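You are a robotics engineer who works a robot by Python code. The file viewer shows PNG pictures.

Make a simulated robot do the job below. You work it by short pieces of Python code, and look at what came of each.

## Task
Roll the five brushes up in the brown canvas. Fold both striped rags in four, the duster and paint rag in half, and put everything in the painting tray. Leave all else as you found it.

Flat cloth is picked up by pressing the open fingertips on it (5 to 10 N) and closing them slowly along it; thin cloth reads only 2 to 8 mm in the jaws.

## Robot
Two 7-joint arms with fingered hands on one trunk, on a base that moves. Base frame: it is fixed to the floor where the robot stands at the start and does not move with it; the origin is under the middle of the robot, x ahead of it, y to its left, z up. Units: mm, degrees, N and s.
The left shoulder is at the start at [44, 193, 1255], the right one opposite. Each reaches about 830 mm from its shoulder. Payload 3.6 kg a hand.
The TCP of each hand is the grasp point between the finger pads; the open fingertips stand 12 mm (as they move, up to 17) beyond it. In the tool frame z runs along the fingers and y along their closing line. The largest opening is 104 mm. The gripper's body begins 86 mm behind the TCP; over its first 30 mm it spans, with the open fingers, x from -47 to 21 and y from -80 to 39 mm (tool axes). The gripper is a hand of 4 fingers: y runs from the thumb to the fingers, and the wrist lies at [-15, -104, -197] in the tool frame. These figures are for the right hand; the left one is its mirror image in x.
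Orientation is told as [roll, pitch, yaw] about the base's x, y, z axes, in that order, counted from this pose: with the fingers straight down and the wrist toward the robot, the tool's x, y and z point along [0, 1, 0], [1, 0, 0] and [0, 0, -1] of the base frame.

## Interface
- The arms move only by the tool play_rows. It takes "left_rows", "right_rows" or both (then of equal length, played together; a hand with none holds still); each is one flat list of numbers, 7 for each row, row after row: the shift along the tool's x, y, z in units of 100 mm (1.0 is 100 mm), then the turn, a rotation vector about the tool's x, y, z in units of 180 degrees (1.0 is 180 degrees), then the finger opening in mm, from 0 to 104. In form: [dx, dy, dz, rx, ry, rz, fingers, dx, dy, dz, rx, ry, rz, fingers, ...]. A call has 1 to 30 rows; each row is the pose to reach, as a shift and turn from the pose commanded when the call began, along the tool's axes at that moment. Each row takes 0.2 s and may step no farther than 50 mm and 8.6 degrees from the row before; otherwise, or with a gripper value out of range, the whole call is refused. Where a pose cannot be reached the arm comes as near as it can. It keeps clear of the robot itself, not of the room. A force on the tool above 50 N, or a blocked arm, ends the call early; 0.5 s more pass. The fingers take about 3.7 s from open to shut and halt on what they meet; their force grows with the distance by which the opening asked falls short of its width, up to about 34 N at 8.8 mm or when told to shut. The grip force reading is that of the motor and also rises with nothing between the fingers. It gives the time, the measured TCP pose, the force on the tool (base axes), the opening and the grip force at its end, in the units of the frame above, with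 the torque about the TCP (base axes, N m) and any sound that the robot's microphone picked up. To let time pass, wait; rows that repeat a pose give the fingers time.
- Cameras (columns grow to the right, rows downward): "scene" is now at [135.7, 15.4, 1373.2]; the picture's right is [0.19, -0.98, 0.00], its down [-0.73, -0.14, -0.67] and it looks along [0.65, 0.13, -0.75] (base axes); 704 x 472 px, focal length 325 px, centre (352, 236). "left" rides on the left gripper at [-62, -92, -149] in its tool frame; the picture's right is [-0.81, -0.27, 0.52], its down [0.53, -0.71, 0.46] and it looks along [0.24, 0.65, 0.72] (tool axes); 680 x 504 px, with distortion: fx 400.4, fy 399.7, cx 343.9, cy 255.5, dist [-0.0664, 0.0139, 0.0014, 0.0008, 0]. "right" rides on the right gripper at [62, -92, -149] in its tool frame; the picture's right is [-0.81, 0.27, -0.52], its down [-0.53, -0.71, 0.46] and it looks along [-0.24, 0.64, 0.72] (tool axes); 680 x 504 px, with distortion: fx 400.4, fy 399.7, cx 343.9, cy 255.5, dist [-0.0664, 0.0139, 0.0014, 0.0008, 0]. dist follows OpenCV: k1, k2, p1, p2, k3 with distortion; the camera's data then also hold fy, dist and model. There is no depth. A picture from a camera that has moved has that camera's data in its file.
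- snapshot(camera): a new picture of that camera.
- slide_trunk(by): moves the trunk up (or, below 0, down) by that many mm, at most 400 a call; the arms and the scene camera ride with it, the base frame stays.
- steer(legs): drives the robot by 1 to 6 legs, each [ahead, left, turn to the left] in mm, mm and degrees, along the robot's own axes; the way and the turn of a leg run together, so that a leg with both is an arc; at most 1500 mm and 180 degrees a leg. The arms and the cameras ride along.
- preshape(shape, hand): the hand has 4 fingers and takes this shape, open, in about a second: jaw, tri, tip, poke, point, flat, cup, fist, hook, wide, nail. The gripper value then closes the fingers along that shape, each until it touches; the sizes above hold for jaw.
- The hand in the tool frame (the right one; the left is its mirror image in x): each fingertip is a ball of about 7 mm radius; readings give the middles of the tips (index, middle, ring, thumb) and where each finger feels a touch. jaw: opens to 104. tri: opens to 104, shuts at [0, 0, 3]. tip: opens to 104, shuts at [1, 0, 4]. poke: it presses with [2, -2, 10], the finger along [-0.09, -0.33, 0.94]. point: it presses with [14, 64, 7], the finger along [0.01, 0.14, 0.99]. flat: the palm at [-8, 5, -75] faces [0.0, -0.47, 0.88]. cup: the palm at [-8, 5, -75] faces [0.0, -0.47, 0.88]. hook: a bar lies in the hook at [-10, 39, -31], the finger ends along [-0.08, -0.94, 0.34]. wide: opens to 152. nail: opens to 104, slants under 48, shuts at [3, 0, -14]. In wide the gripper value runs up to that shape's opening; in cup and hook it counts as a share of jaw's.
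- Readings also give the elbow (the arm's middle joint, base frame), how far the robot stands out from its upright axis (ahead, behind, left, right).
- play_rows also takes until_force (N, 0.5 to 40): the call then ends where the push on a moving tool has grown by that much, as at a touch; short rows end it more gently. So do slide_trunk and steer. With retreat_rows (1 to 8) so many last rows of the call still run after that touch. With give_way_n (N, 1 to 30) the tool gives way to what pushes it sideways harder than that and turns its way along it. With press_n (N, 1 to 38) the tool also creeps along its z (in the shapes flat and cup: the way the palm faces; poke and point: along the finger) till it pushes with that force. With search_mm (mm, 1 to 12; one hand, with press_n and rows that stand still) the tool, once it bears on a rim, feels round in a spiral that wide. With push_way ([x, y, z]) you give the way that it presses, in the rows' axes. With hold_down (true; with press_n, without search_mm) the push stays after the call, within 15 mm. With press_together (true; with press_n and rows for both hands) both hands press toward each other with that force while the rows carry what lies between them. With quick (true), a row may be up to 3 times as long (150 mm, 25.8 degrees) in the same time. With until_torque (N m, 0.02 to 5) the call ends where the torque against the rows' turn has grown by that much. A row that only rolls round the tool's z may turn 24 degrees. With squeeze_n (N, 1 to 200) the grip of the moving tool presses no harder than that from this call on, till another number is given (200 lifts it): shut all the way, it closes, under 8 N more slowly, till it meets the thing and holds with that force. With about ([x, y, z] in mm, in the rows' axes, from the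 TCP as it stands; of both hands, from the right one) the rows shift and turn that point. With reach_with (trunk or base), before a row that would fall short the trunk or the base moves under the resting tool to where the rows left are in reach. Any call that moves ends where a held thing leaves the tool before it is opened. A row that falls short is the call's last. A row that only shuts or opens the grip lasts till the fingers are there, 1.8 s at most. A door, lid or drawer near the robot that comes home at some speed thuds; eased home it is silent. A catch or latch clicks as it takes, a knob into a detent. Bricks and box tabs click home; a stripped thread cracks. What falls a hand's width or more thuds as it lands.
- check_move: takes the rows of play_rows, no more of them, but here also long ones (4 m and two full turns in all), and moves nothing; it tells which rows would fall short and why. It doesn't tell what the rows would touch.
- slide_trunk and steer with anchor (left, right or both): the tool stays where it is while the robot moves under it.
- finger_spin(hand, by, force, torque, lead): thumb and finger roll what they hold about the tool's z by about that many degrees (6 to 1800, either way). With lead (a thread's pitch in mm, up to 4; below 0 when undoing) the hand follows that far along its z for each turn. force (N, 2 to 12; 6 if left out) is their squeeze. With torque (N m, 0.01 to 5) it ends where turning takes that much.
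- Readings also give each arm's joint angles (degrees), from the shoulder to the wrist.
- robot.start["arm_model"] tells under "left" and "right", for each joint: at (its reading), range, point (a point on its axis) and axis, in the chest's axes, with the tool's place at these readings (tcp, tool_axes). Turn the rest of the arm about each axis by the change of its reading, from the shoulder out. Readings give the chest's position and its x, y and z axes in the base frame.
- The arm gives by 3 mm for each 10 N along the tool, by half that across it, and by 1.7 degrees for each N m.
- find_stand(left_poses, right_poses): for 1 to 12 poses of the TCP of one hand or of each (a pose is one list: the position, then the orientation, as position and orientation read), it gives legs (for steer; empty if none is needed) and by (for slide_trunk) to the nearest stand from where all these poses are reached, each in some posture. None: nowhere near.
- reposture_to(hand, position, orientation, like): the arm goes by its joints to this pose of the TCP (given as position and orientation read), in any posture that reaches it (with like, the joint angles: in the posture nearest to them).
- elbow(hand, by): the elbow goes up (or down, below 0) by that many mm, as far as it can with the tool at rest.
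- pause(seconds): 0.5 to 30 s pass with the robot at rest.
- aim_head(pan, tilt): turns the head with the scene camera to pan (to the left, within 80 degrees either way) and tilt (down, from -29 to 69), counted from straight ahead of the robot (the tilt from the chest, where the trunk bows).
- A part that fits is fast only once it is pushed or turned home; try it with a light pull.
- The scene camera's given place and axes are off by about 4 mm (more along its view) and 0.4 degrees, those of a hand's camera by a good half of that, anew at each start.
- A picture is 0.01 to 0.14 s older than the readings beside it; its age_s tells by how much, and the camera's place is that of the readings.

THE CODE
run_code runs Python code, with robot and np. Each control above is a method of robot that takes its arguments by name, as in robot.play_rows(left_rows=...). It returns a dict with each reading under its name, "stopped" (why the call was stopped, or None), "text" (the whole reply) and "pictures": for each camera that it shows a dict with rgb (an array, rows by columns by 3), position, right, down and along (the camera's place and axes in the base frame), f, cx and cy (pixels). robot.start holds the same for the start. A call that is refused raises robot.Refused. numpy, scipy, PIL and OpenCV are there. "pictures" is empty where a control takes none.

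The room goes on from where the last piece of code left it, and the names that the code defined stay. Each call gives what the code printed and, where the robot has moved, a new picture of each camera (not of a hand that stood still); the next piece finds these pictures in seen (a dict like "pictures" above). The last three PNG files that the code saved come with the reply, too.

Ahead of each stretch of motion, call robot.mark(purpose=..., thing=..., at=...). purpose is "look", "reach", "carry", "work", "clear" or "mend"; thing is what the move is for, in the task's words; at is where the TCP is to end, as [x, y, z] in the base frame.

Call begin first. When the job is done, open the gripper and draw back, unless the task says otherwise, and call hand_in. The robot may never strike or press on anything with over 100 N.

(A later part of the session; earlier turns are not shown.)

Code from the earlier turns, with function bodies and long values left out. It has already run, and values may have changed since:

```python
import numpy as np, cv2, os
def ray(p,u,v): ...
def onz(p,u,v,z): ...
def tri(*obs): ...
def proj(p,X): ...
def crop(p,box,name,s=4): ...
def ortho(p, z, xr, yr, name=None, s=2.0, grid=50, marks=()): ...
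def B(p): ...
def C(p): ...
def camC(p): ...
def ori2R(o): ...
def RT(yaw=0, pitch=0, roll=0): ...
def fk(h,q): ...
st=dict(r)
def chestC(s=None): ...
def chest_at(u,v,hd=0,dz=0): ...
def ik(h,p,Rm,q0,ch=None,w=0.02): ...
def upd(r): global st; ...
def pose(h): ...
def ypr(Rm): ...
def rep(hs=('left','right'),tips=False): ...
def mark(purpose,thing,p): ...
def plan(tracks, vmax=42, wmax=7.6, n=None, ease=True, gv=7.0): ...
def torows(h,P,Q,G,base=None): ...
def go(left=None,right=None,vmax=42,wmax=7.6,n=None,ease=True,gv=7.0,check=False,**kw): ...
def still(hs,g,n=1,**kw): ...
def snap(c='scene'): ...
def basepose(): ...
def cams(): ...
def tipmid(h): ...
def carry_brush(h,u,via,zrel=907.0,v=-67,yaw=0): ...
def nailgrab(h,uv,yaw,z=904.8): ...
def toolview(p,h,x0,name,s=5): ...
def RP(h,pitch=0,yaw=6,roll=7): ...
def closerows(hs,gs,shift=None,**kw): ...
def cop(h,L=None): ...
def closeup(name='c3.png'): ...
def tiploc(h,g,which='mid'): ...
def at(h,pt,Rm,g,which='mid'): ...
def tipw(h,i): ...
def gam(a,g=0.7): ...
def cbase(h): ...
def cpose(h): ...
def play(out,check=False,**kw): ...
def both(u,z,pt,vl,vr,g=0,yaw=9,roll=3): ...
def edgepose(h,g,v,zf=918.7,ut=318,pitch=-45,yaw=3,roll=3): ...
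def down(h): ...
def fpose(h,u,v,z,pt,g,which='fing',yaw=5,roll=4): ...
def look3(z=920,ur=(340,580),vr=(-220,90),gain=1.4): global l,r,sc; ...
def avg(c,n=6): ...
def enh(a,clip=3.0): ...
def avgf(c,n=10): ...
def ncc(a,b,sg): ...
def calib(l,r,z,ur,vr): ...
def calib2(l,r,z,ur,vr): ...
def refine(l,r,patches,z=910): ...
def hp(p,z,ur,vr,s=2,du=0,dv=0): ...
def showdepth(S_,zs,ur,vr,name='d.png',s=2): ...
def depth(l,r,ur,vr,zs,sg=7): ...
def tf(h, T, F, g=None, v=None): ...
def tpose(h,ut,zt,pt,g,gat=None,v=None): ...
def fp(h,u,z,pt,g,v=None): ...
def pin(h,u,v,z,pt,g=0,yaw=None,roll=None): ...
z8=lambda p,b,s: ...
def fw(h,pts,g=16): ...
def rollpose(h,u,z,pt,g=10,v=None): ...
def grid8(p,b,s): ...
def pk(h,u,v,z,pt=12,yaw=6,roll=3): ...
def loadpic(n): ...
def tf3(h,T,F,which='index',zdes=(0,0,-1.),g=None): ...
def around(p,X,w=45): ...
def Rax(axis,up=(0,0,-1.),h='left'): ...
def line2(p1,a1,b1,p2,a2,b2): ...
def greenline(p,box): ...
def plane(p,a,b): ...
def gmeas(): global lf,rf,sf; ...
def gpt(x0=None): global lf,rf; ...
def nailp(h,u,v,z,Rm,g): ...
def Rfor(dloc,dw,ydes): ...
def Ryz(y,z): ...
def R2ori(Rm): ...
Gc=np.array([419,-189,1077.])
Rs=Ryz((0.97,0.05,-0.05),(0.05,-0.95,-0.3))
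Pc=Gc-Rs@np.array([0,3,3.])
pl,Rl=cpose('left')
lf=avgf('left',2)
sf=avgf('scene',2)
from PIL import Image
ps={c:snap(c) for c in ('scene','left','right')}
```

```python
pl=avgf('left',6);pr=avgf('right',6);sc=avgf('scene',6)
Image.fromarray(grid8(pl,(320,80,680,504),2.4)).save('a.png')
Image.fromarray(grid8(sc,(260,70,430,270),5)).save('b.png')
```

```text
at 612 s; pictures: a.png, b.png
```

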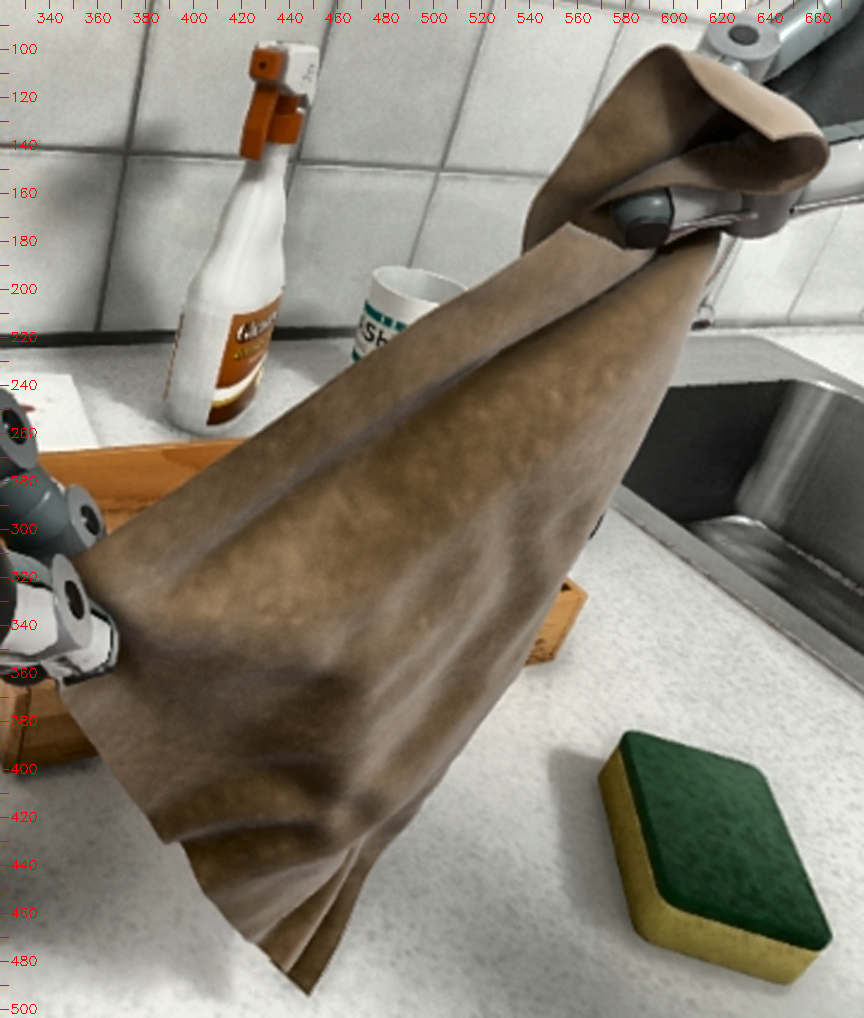

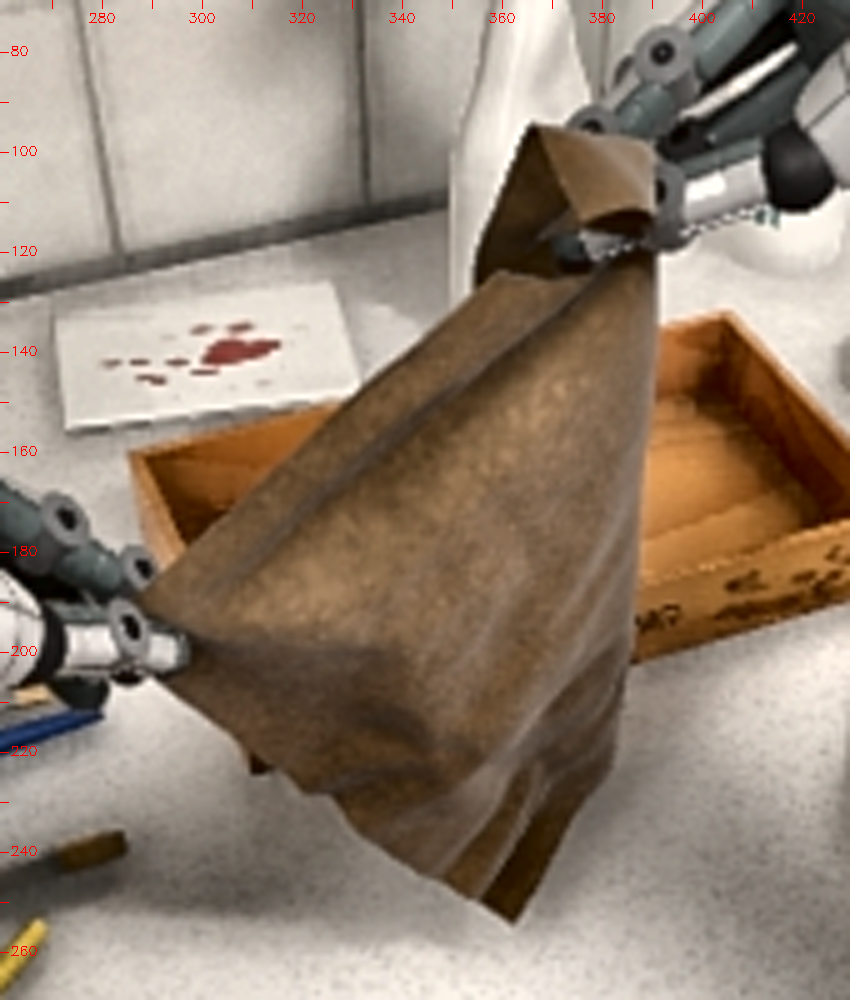

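```python
import glob
fs=sorted(glob.glob('pics/*'))
import re
sc_=sorted([(int(re.match(r'pics/(\d+)_',f).group(1)),f) for f in fs if f.endswith('scene.png')])
# keep frames that differ from the one before
keep=[];prev=None
for n,f in sc_:
    a=np.array(Image.open(f).convert('L').resize((176,118))).astype(float)
    if prev is None or np.abs(a-prev).mean()>2.0: keep.append((n,f))
    prev=a
print(len(sc_),len(keep),[k[0] for k in keep])
def sheet(L,box,cols,name,w=260):
    ims=[]
    for n,f in L:
        im=Image.open(f).convert('RGB').crop(box);im=np.array(im.resize((w,int(w*im.size[1]/im.size[0])),Image.BICUBIC)).copy()
        cv2.putText(im,str(n),(3,14),0,0.5,(255,0,0),1);ims.append(im)
    while len(ims)%cols: ims.append(ims[0]*0)
    Image.fromarray(np.vstack([np.hstack(ims[i:i+cols]) for i in range(0,len(ims),cols)])).save(name)
sheet(keep[:42],(120,150,460,420),7,'a.png',220)
sheet(keep[42:84],(120,150,460,420),7,'b.png',220)
```

```text
326 123 [0, 3, 7, 10, 14, 17, 20, 26, 30, 41, 48, 52, 59, 64, 68, 72, 74, 76, 80, 83, 87, 92, 94, 96, 100, 103, 105, 109, 115, 119, 123, 127, 131, 137, 145, 152, 156, 159, 168, 171, 176, 178, 183, 193, 202, 215, 219, 226, 233, 237, 244, 253, 276, 305, 307, 332, 340, 345, 347, 356, 361, 366, 396, 401, 423, 431, 436, 476, 484, 516, 544, 550, 555, 587, 647, 649, 708, 729, 741, 775, 801, 814, 859, 872, 885, 913, 928, 951, 960, 977, 988, 1001, 1007, 1016, 1027, 1039, 1045, 1047, 1058, 1070, 1082, 1091, 1099, 1107, 1113, 1119, 1124, 1136, 1148, 1162, 1169, 1179, 1185, 1193, 1202, 1211, 1222, 1233, 1242, 1251, 1258, 1264, 1272]
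at 612 s; pictures: a.png, b.png
```

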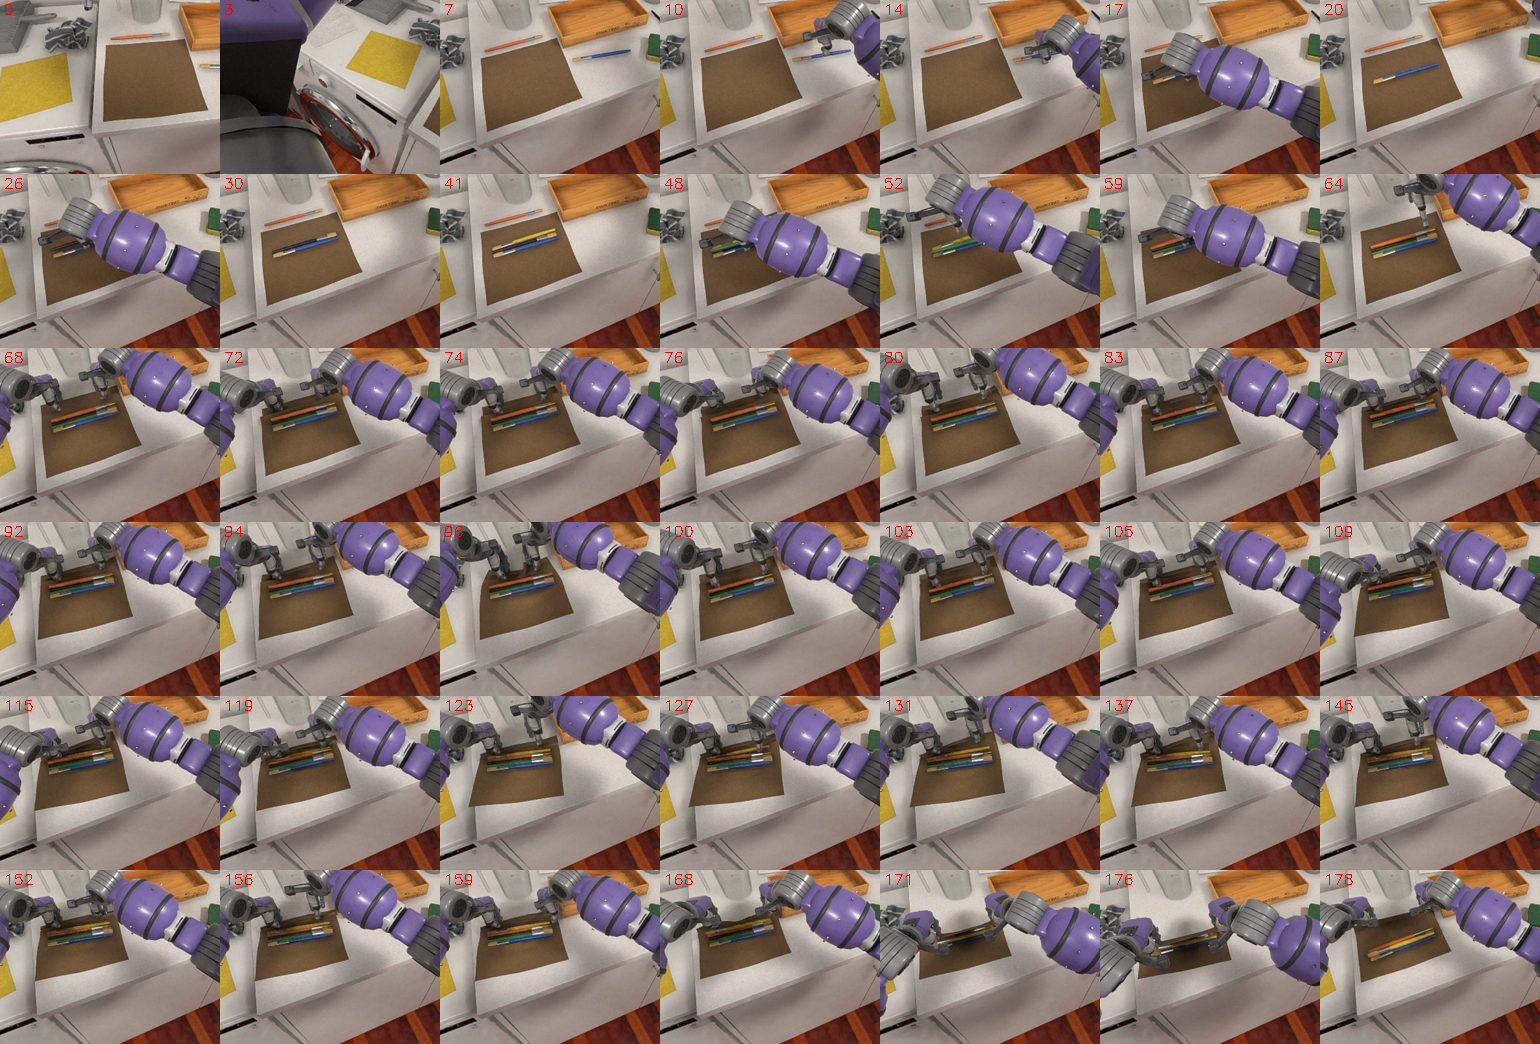

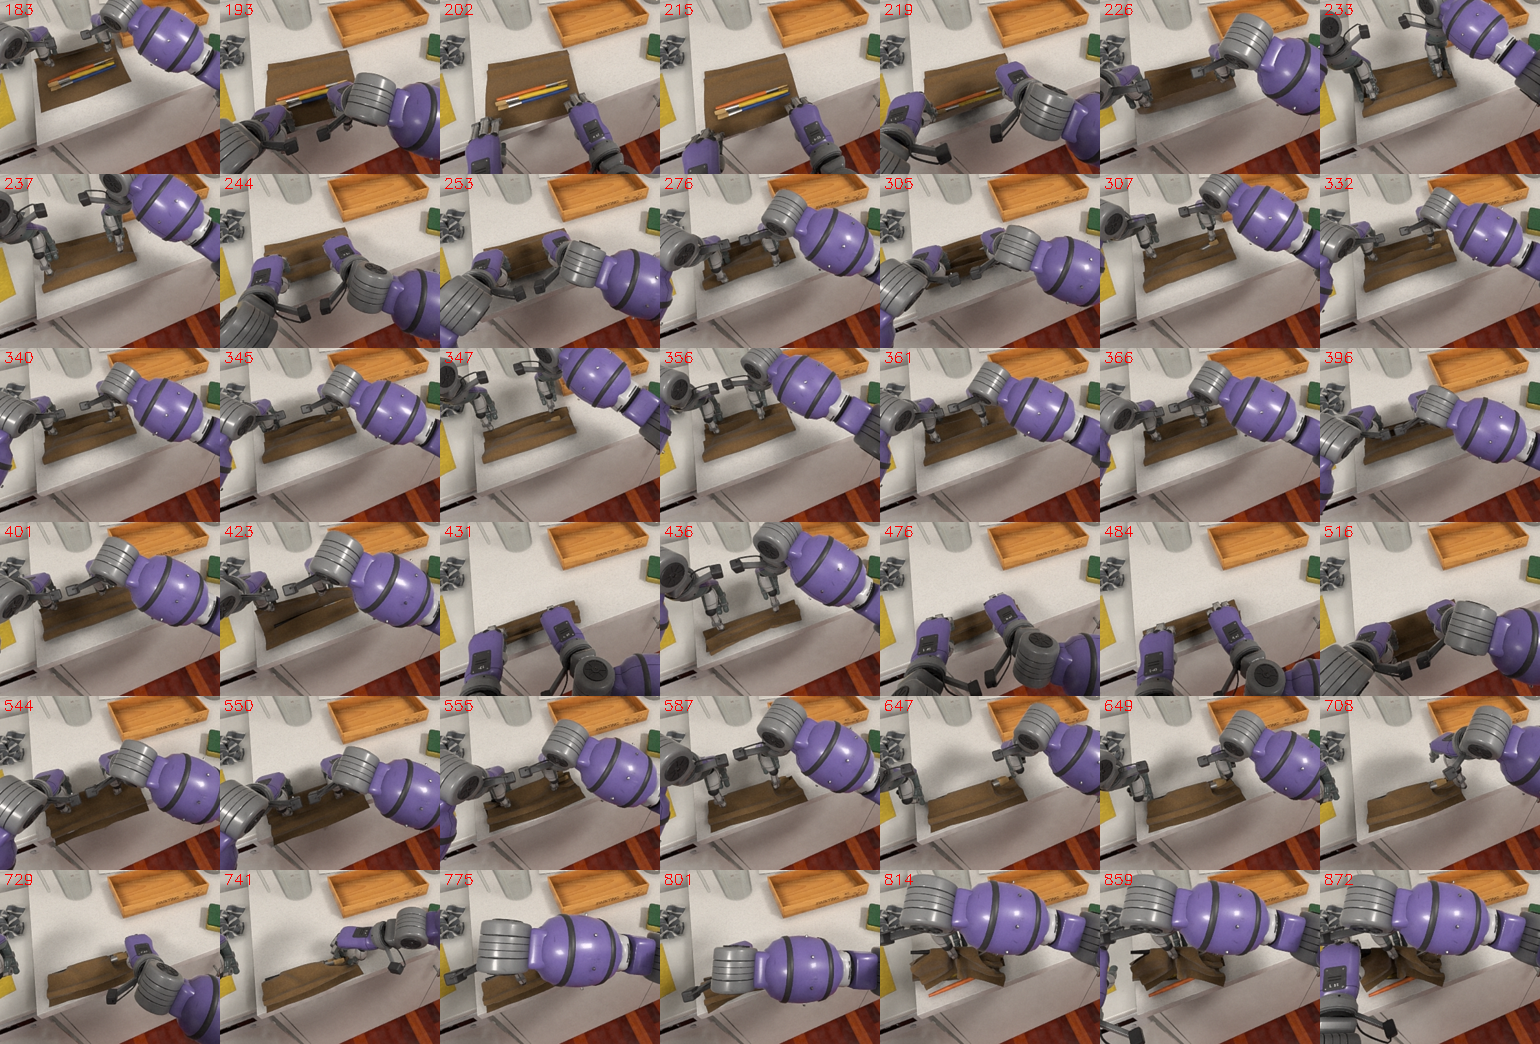

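```python
print({k:v for k,v in st.items() if 'stands' in k or 'out' in k})
mark('mend','brown canvas',(427,-218,1165))
r=upd(robot.steer(legs=[[0,-195,0]],anchor='both'))
print(r['text'][:600]);print(basepose());rep()
```

```text
{'stands out': [480.0, 260.0, 420.0, 570.0], "right joints allow a turn about the tool's z of": [160.0, -170.0], "left joints allow a turn about the tool's z of": [340.0, -100.0], 'right hand out of reach, approached as far as the arm can': 'row 1'}
clock: 616.3
left_position: [443.6, -23.4, 1124.6]
left_orientation: [-45.3, -15.0, 17.4]
left_force: [1.3, 0.0, 0.2]
left_moment: [-0.01, 0.1, -0.09]
left_gripper_width: 0.0
left_grip_force: 19.7
left_shape: jaw
left_fingertips: [[-6.1, 4.8, 4.9], [12.7, -0.4, 3.9], [27.7, 0.3, -0.6], [1.2, -3.5, 4.4]]
left_joint angles: [55.9, 76.6, -63.5, 132.9, 33.4, -24.2, 91.9]
left_elbow: [25.0, 232.0, 1253.0]
right_position: [507.4, -144.6, 1205.1]
right_orientation: [61.8, -12.1, 17.8]
right_force: [0.0, -0.2, 0.2]
right_moment: [-0.01, -0.04, 0.03]
right_gripper_width: 0.0
right_grip_force: 20.0
righ
(np.float64(3.2), np.float64(-274.7), -0.2)
t 616.3 stopped: None
  left [ 415.5 -157.2 1124.6] ypr [ -0.3 -15.  -45.3] w 0.0 gf 19.7 F [ 1.2 -0.4  0.2] q [56, 77, -64, 133, 33, -24, 92] elb [  94.  213. 1253.]
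  right [ 439.4 -292.  1205.1] ypr [  0.1 -12.1  61.8] w 0.0 gf 20.0 F [-0.1 -0.2  0.2] q [46, 48, -38, 129, 48, -42, 82] elb [ 167. -690. 1147.]
at 616 s; pictures: scene, right, left
```

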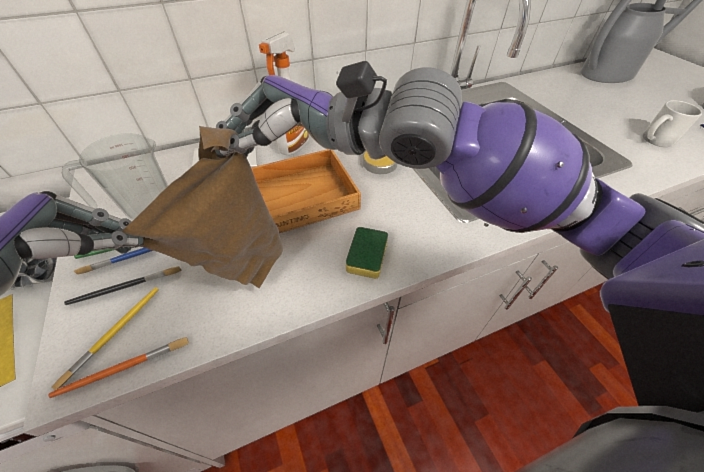

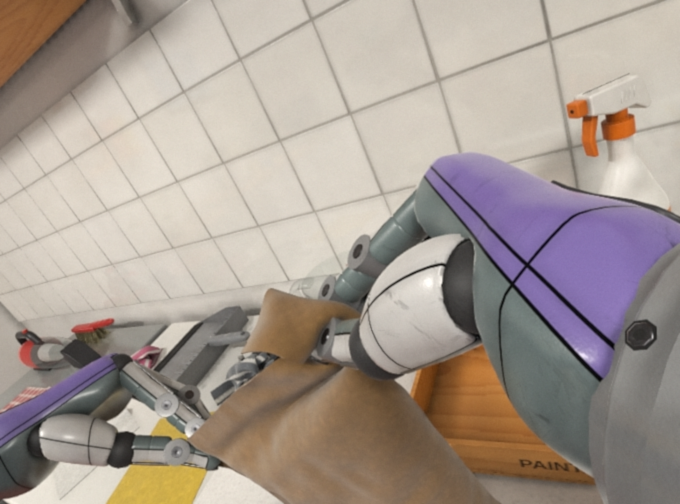

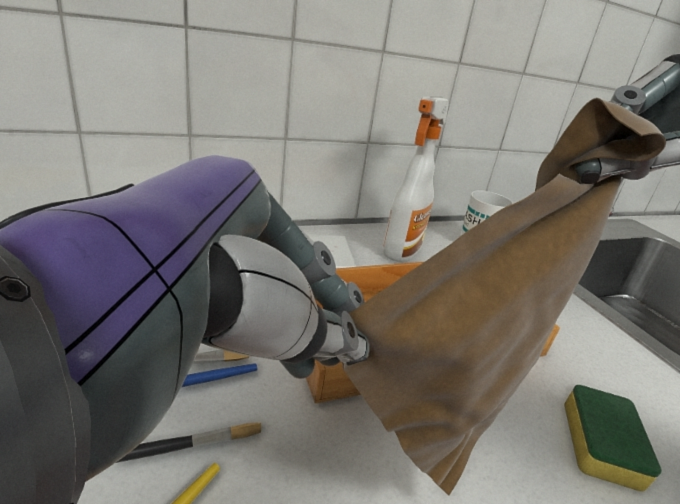

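```python
L=[((470,-186,1172),RT(0,-15,-32),0)];R_=[((478,-366,1158),RT(0,-12,66),0)]
go(left=L,right=R_,vmax=14,check=True)
mark('mend','brown canvas',(474,-276,1165))
go(left=L,right=R_,vmax=14);rep()
upd(robot.aim_head(pan=0,tilt=52))
```

```text
9 rows; every row is in reach
left fingertips at the last pose, as now bent (base frame): [[510.0, -41.0, 1172.0], [504.0, -24.0, 1162.0], [500.0, -10.0, 1158.0], [503.0, -35.0, 1167.0]]
right fingertips at the last pose, as now bent (base frame): [[567.0, -195.0, 1164.0], [570.0, -200.0, 1149.0], [575.0, -212.0, 1134.0], [559.0, -201.0, 1157.0]]
t 621.7 stopped: None
  left [ 469.5 -188.8 1170.7] ypr [ -0.2 -14.9 -31.9] w 0.0 gf 20.1 F [  1.1 -10.   -1.4] q [73, 60, -64, 128, 45, -53, 81] elb [ 181.  173. 1246.]
  right [ 477.  -362.3 1157.7] ypr [  0.2 -12.   66.1] w 0.0 gf 19.7 F [-0.8  9.5  1.3] q [45, 59, -45, 115, 82, -18, 50] elb [ 134. -727. 1179.]
  extra {"left joints allow a turn about the tool's z of": [30.0, -110.0], "right joints allow a turn about the tool's z of": [180.0, 0.0]}
at 623 s; pictures: scene, right, left
```

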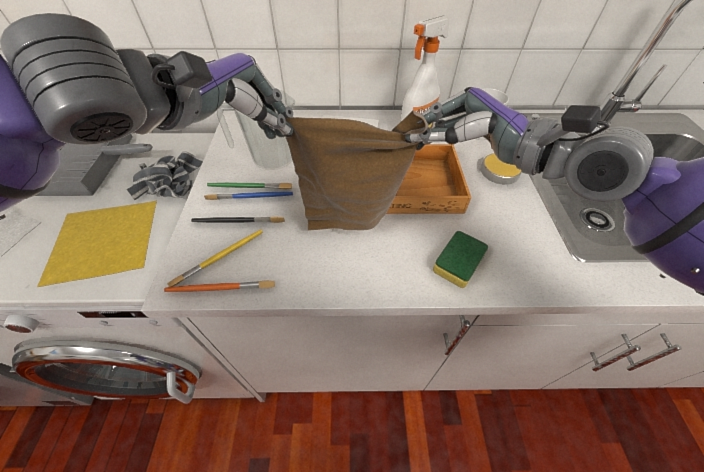

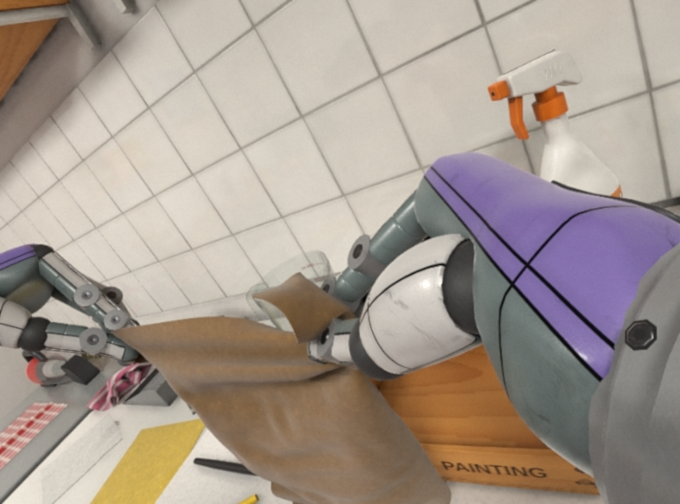

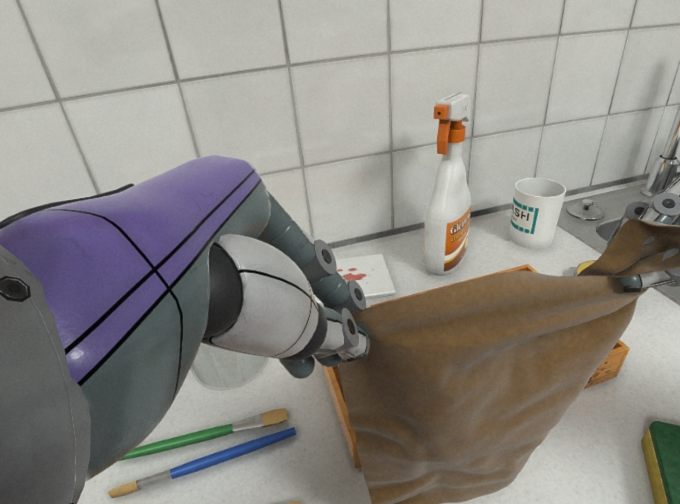

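```python
L=[((505,-200,1168),RT(0,-15,-30),0)];R_=[((505,-362,1152),RT(-38,-12,62),0)]
go(left=L,right=R_,vmax=14,check=True)
mark('mend','brown canvas',(505,-281,1160))
go(left=L,right=R_,vmax=14);rep()
pl=avgf('left',4);pr=avgf('right',4);sc=avgf('scene',6)
Image.fromarray(grid8(sc,(260,80,470,260),5)).save('b.png')
```

```text
7 rows; every row is in reach
left fingertips at the last pose, as now bent (base frame): [[549.0, -41.0, 1170.0], [540.0, -24.0, 1159.0], [537.0, -9.0, 1155.0], [541.0, -36.0, 1165.0]]
right fingertips at the last pose, as now bent (base frame): [[599.0, -188.0, 1158.0], [597.0, -194.0, 1143.0], [593.0, -208.0, 1129.0], [588.0, -188.0, 1151.0]]
t 628.1 stopped: None
  left [ 505.5 -197.5 1168.8] ypr [  0.2 -14.9 -29.9] w 0.0 gf 20.3 F [ 0.8 -3.3 -0.3] q [76, 54, -65, 121, 45, -55, 78] elb [ 208.  152. 1242.]
  right [ 506.3 -364.8 1152.2] ypr [-38.1 -12.2  62. ] w 0.0 gf 20.2 F [-0.5  2.6  0. ] q [27, 29, -27, 130, -2, -64, 99] elb [ 129. -609. 1053.]
  extra {"left joints allow a turn about the tool's z of": [30.0, -120.0], "right joints allow a turn about the tool's z of": [60.0, -330.0]}
at 631 s; pictures: scene, right, left, b.png
```

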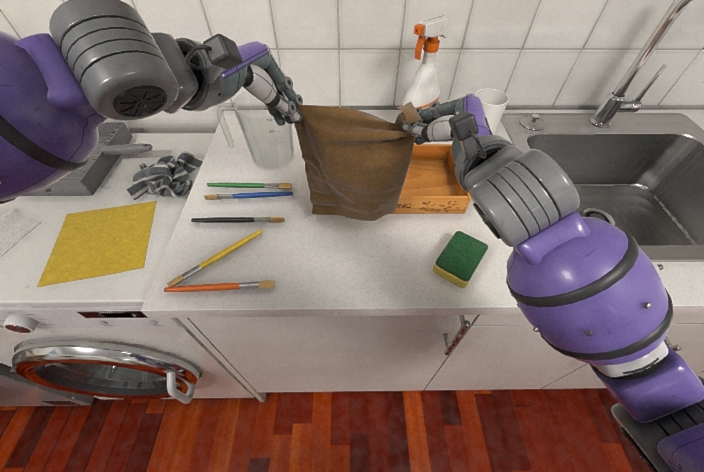

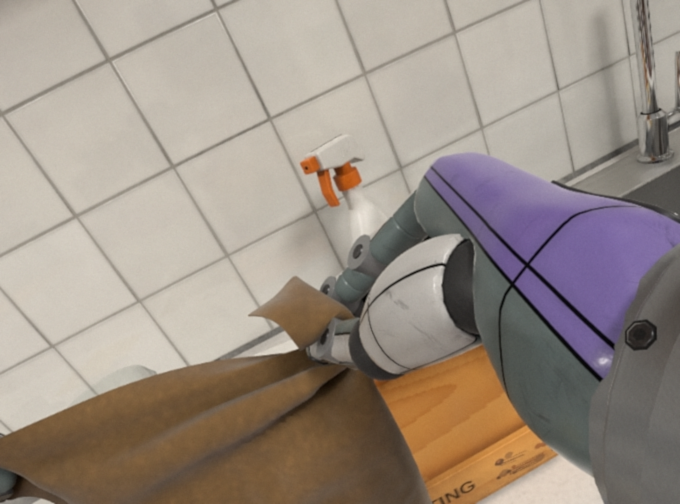

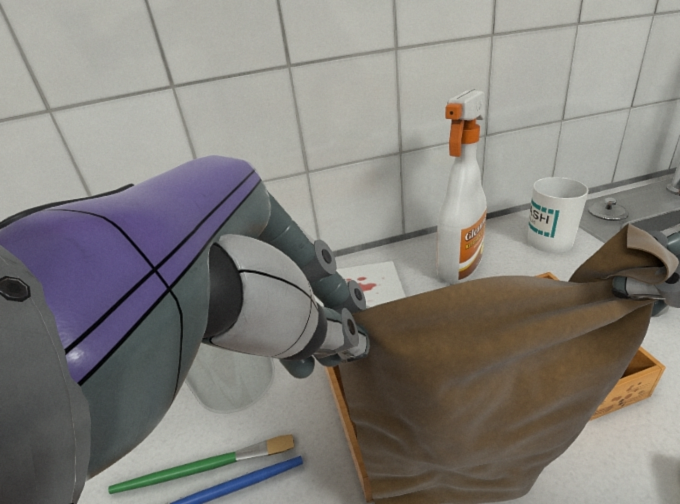

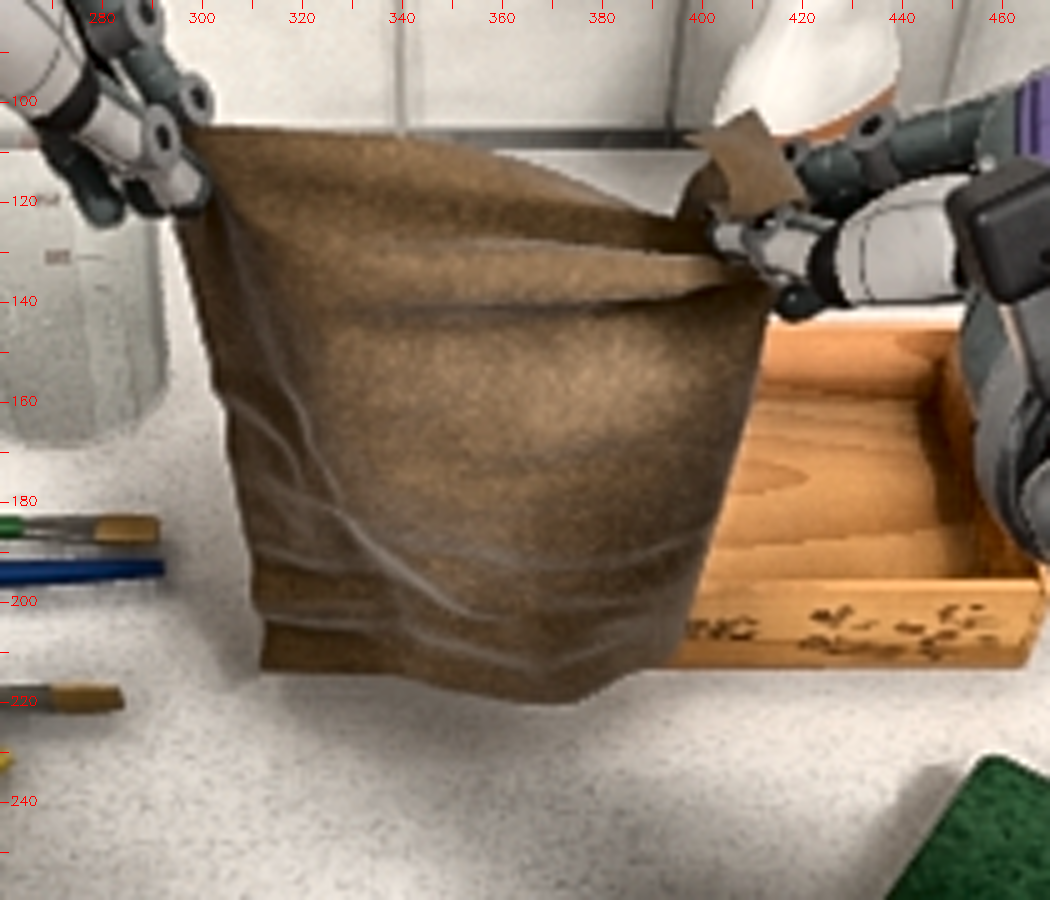

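```python
for px in [(458,231),(488,242),(465,282),(433,268)]: print(onz(sc,*px,937).round())
print('tray',onz(sc,468,196,962).round(),onz(sc,463,213,910).round())
L=[((508,-208,1150),RT(0,-15,-30),0),((492,-203,1115),RT(0,-18,-28),0),((410,-190,1030),RT(0,-30,-22),0),((350,-183,970),RT(0,-42,-16),0)]
R_=[((508,-368,1118),RT(-38,-12,60),0),((492,-362,1075),RT(-36,-15,56),0),((425,-348,995),RT(-30,-25,48),0),((385,-340,952),RT(-25,-33,42),0)]
go(left=L,right=R_,vmax=15,check=True)
mark('mend','brown canvas',(367,-262,961))
go(left=L,right=R_,vmax=15);rep()
```

```text
[ 481. -481.  937.]
[ 455. -531.  937.]
[ 369. -470.  937.]
[ 397. -420.  937.]
tray [ 550. -508.  962.] [ 552. -512.  910.]
21 rows; every row is in reach
left fingertips at the last pose, as now bent (base frame): [[397.0, -74.0, 971.0], [390.0, -55.0, 963.0], [386.0, -40.0, 963.0], [391.0, -67.0, 965.0]]
right fingertips at the last pose, as now bent (base frame): [[473.0, -199.0, 956.0], [476.0, -210.0, 945.0], [476.0, -229.0, 937.0], [465.0, -203.0, 947.0]]
t 636.0 stopped: None
  left [ 350.7 -182.8  969.3] ypr [ -0.2 -42.1 -16.3] w 0.0 gf 20.2 F [ 2.  -1.8 -0.1] q [22, 55, -76, 130, -59, -62, 109] elb [  70.  155. 1115.]
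  right [ 384.1 -340.2  952. ] ypr [-25.  -32.9  41.8] w 0.0 gf 20.5 F [-0.7  1.5  0.1] q [-7, 27, -37, 121, -59, -38, 107] elb [ -37. -596. 1027.]
  extra {"left joints allow a turn about the tool's z of": [110.0, -120.0], "right joints allow a turn about the tool's z of": [20.0, -160.0]}
at 636 s; pictures: scene, right, left
```

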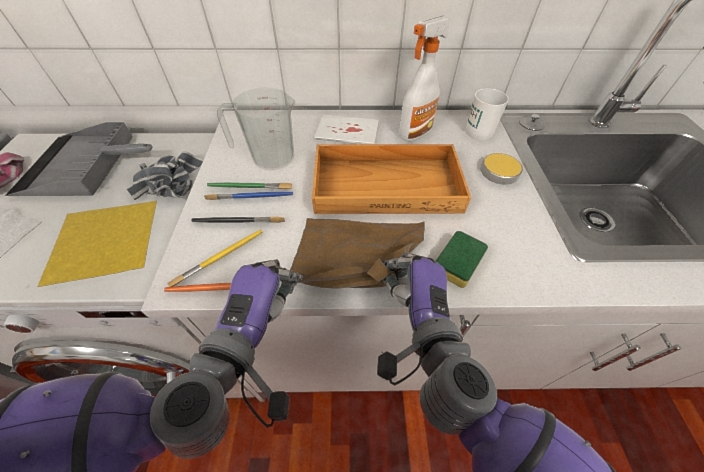

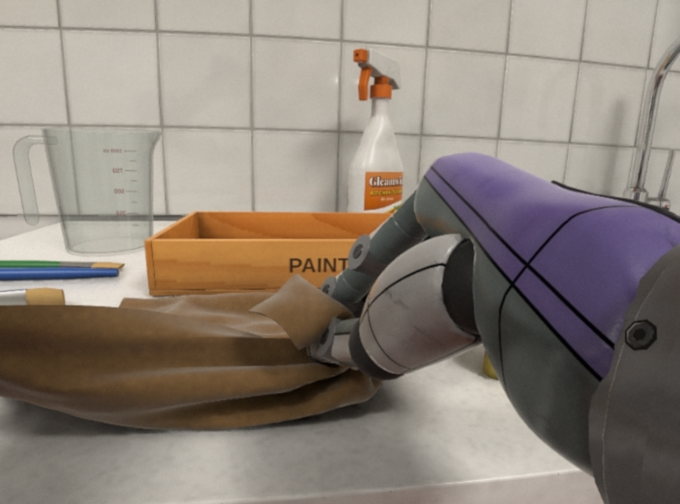

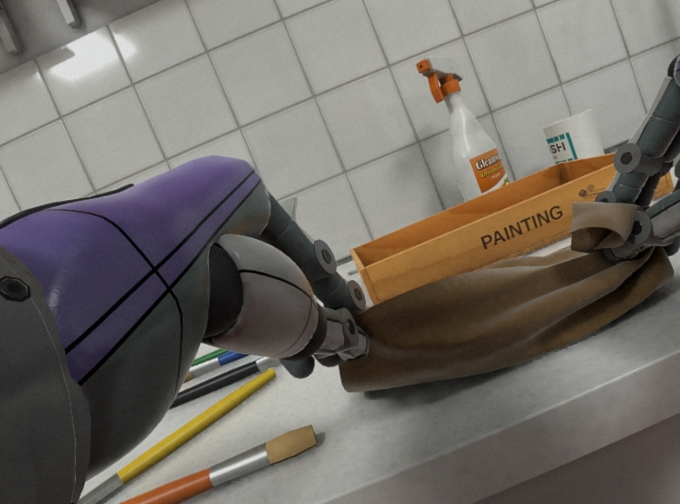

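```python
L=[((312,-176,934),RT(0,-45,-12),0)]
R_=[((356,-335,937),RT(-25,-33,36),0)]
mark('mend','brown canvas',(334,-255,935))
go(left=L,right=R_,vmax=12,until_force=6);rep(tips=True)
sc=avgf('scene',8)
Image.fromarray(grid8(sc,(260,200,470,330),6)).save('b.png')
```

```text
t 638.7 stopped: None
  left [ 312.3 -176.1  934.2] ypr [  0.1 -44.9 -12.2] w 0.0 gf 20.5 F [ 2.6 -3.7  0.2] q [16, 52, -80, 125, -72, -69, 112] elb [  48.  144. 1098.]
    tips [[-8.5, 5.1, 5.2], [13.3, -1.2, 3.5], [27.7, 0.3, -0.6], [0.0, -2.0, 3.9]] -> [[318.2, -185.5, 935.5], [315.8, -163.8, 928.9], [316.1, -148.9, 930.7], [313.5, -176.9, 930.1]] {}
  right [ 355.8 -334.3  937.2] ypr [-25.  -32.9  36. ] w 0.0 gf 20.0 F [-1.7  3.4  0.1] q [-8, 27, -42, 122, -63, -46, 106] elb [ -48. -591. 1027.]
    tips [[7.8, 3.8, 5.6], [-7.8, 1.7, 4.6], [-26.3, 0.4, 0.1], [1.5, -7.2, 4.1]] -> [[362.7, -326.9, 939.3], [359.7, -340.1, 931.1], [354.8, -357.2, 924.4], [353.1, -329.0, 931.2]] {}
  extra {"left joints allow a turn about the tool's z of": [280.0, -40.0], "right joints allow a turn about the tool's z of": [0.0, -320.0]}
at 640 s; pictures: scene, right, left, b.png
```

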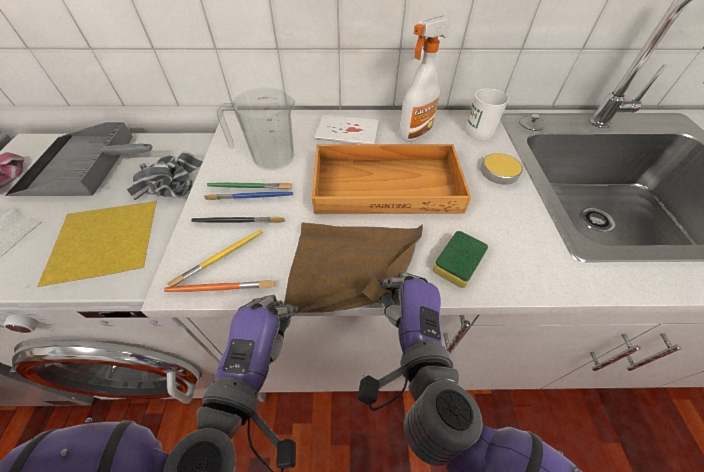

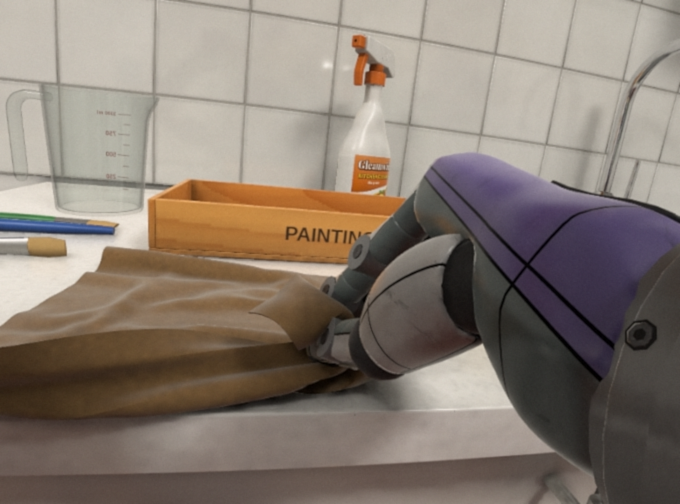

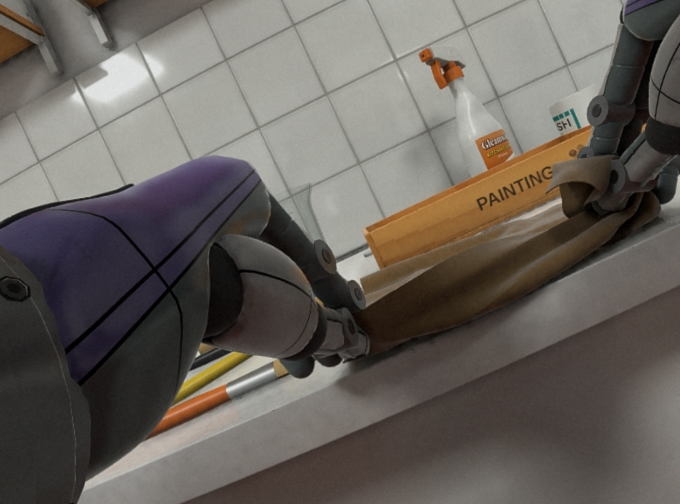

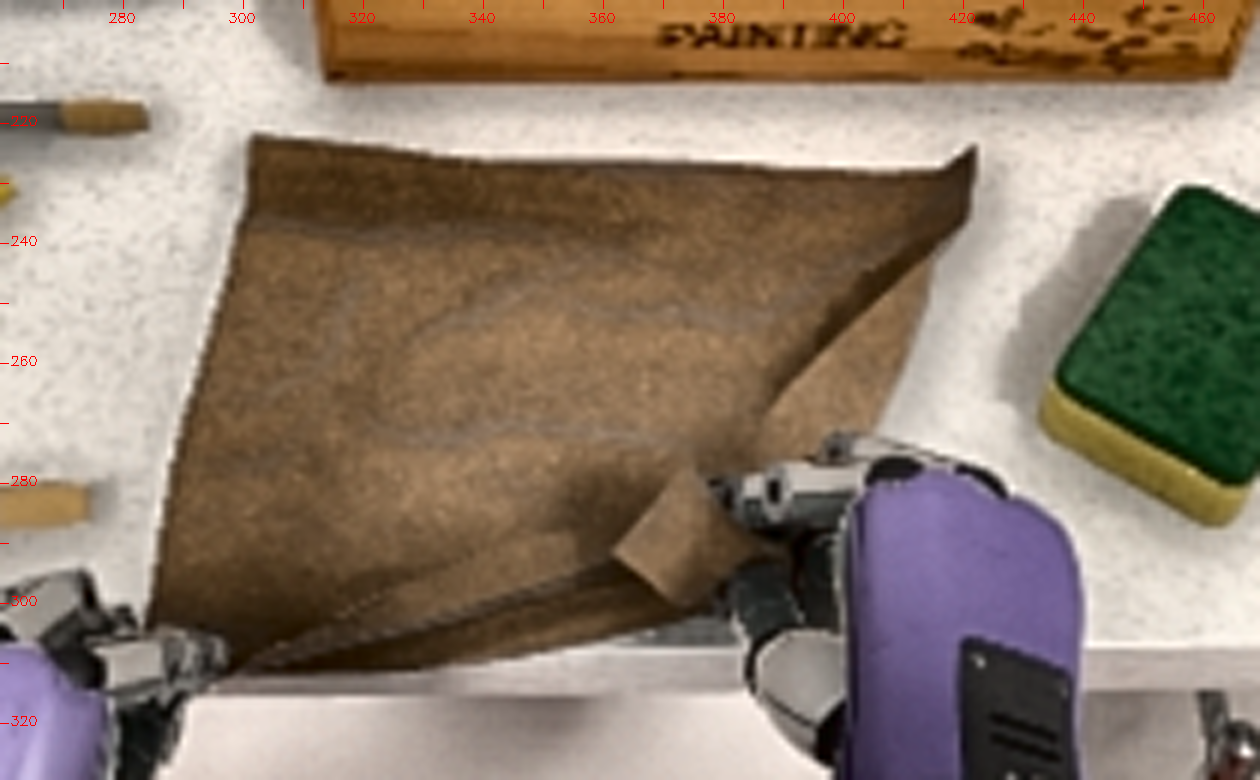

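```python
p,Rm=pose('right')
mark('clear','brown canvas',(305,-385,985))
go(right=[(p+[-3,-3,3],Rm,22),(p+[-20,-20,12],Rm,34),((305,-385,985),RT(-15,-35,25),34)],vmax=16,gv=6);rep()
sc=avgf('scene',8)
Image.fromarray(grid8(sc,(260,200,470,330),6)).save('b.png')
```

```text
t 643.5 stopped: None
  left [ 312.  -175.3  934.4] ypr [  0.1 -44.9 -12.1] w 0.0 gf 20.1 F [ 1.5 -0.3  0.3] q [16, 52, -80, 125, -72, -69, 112] elb [  48.  145. 1098.]
  right [ 304.6 -385.2  985.2] ypr [-15.1 -35.   25.4] w 33.2 gf 0.1 F [-0.1  0.  -0.4] q [-17, 42, -39, 140, -58, -52, 95] elb [ -70. -664. 1079.]
  extra {"right joints allow a turn about the tool's z of": [20.0, -90.0]}
at 645 s; pictures: scene, right, b.png
```

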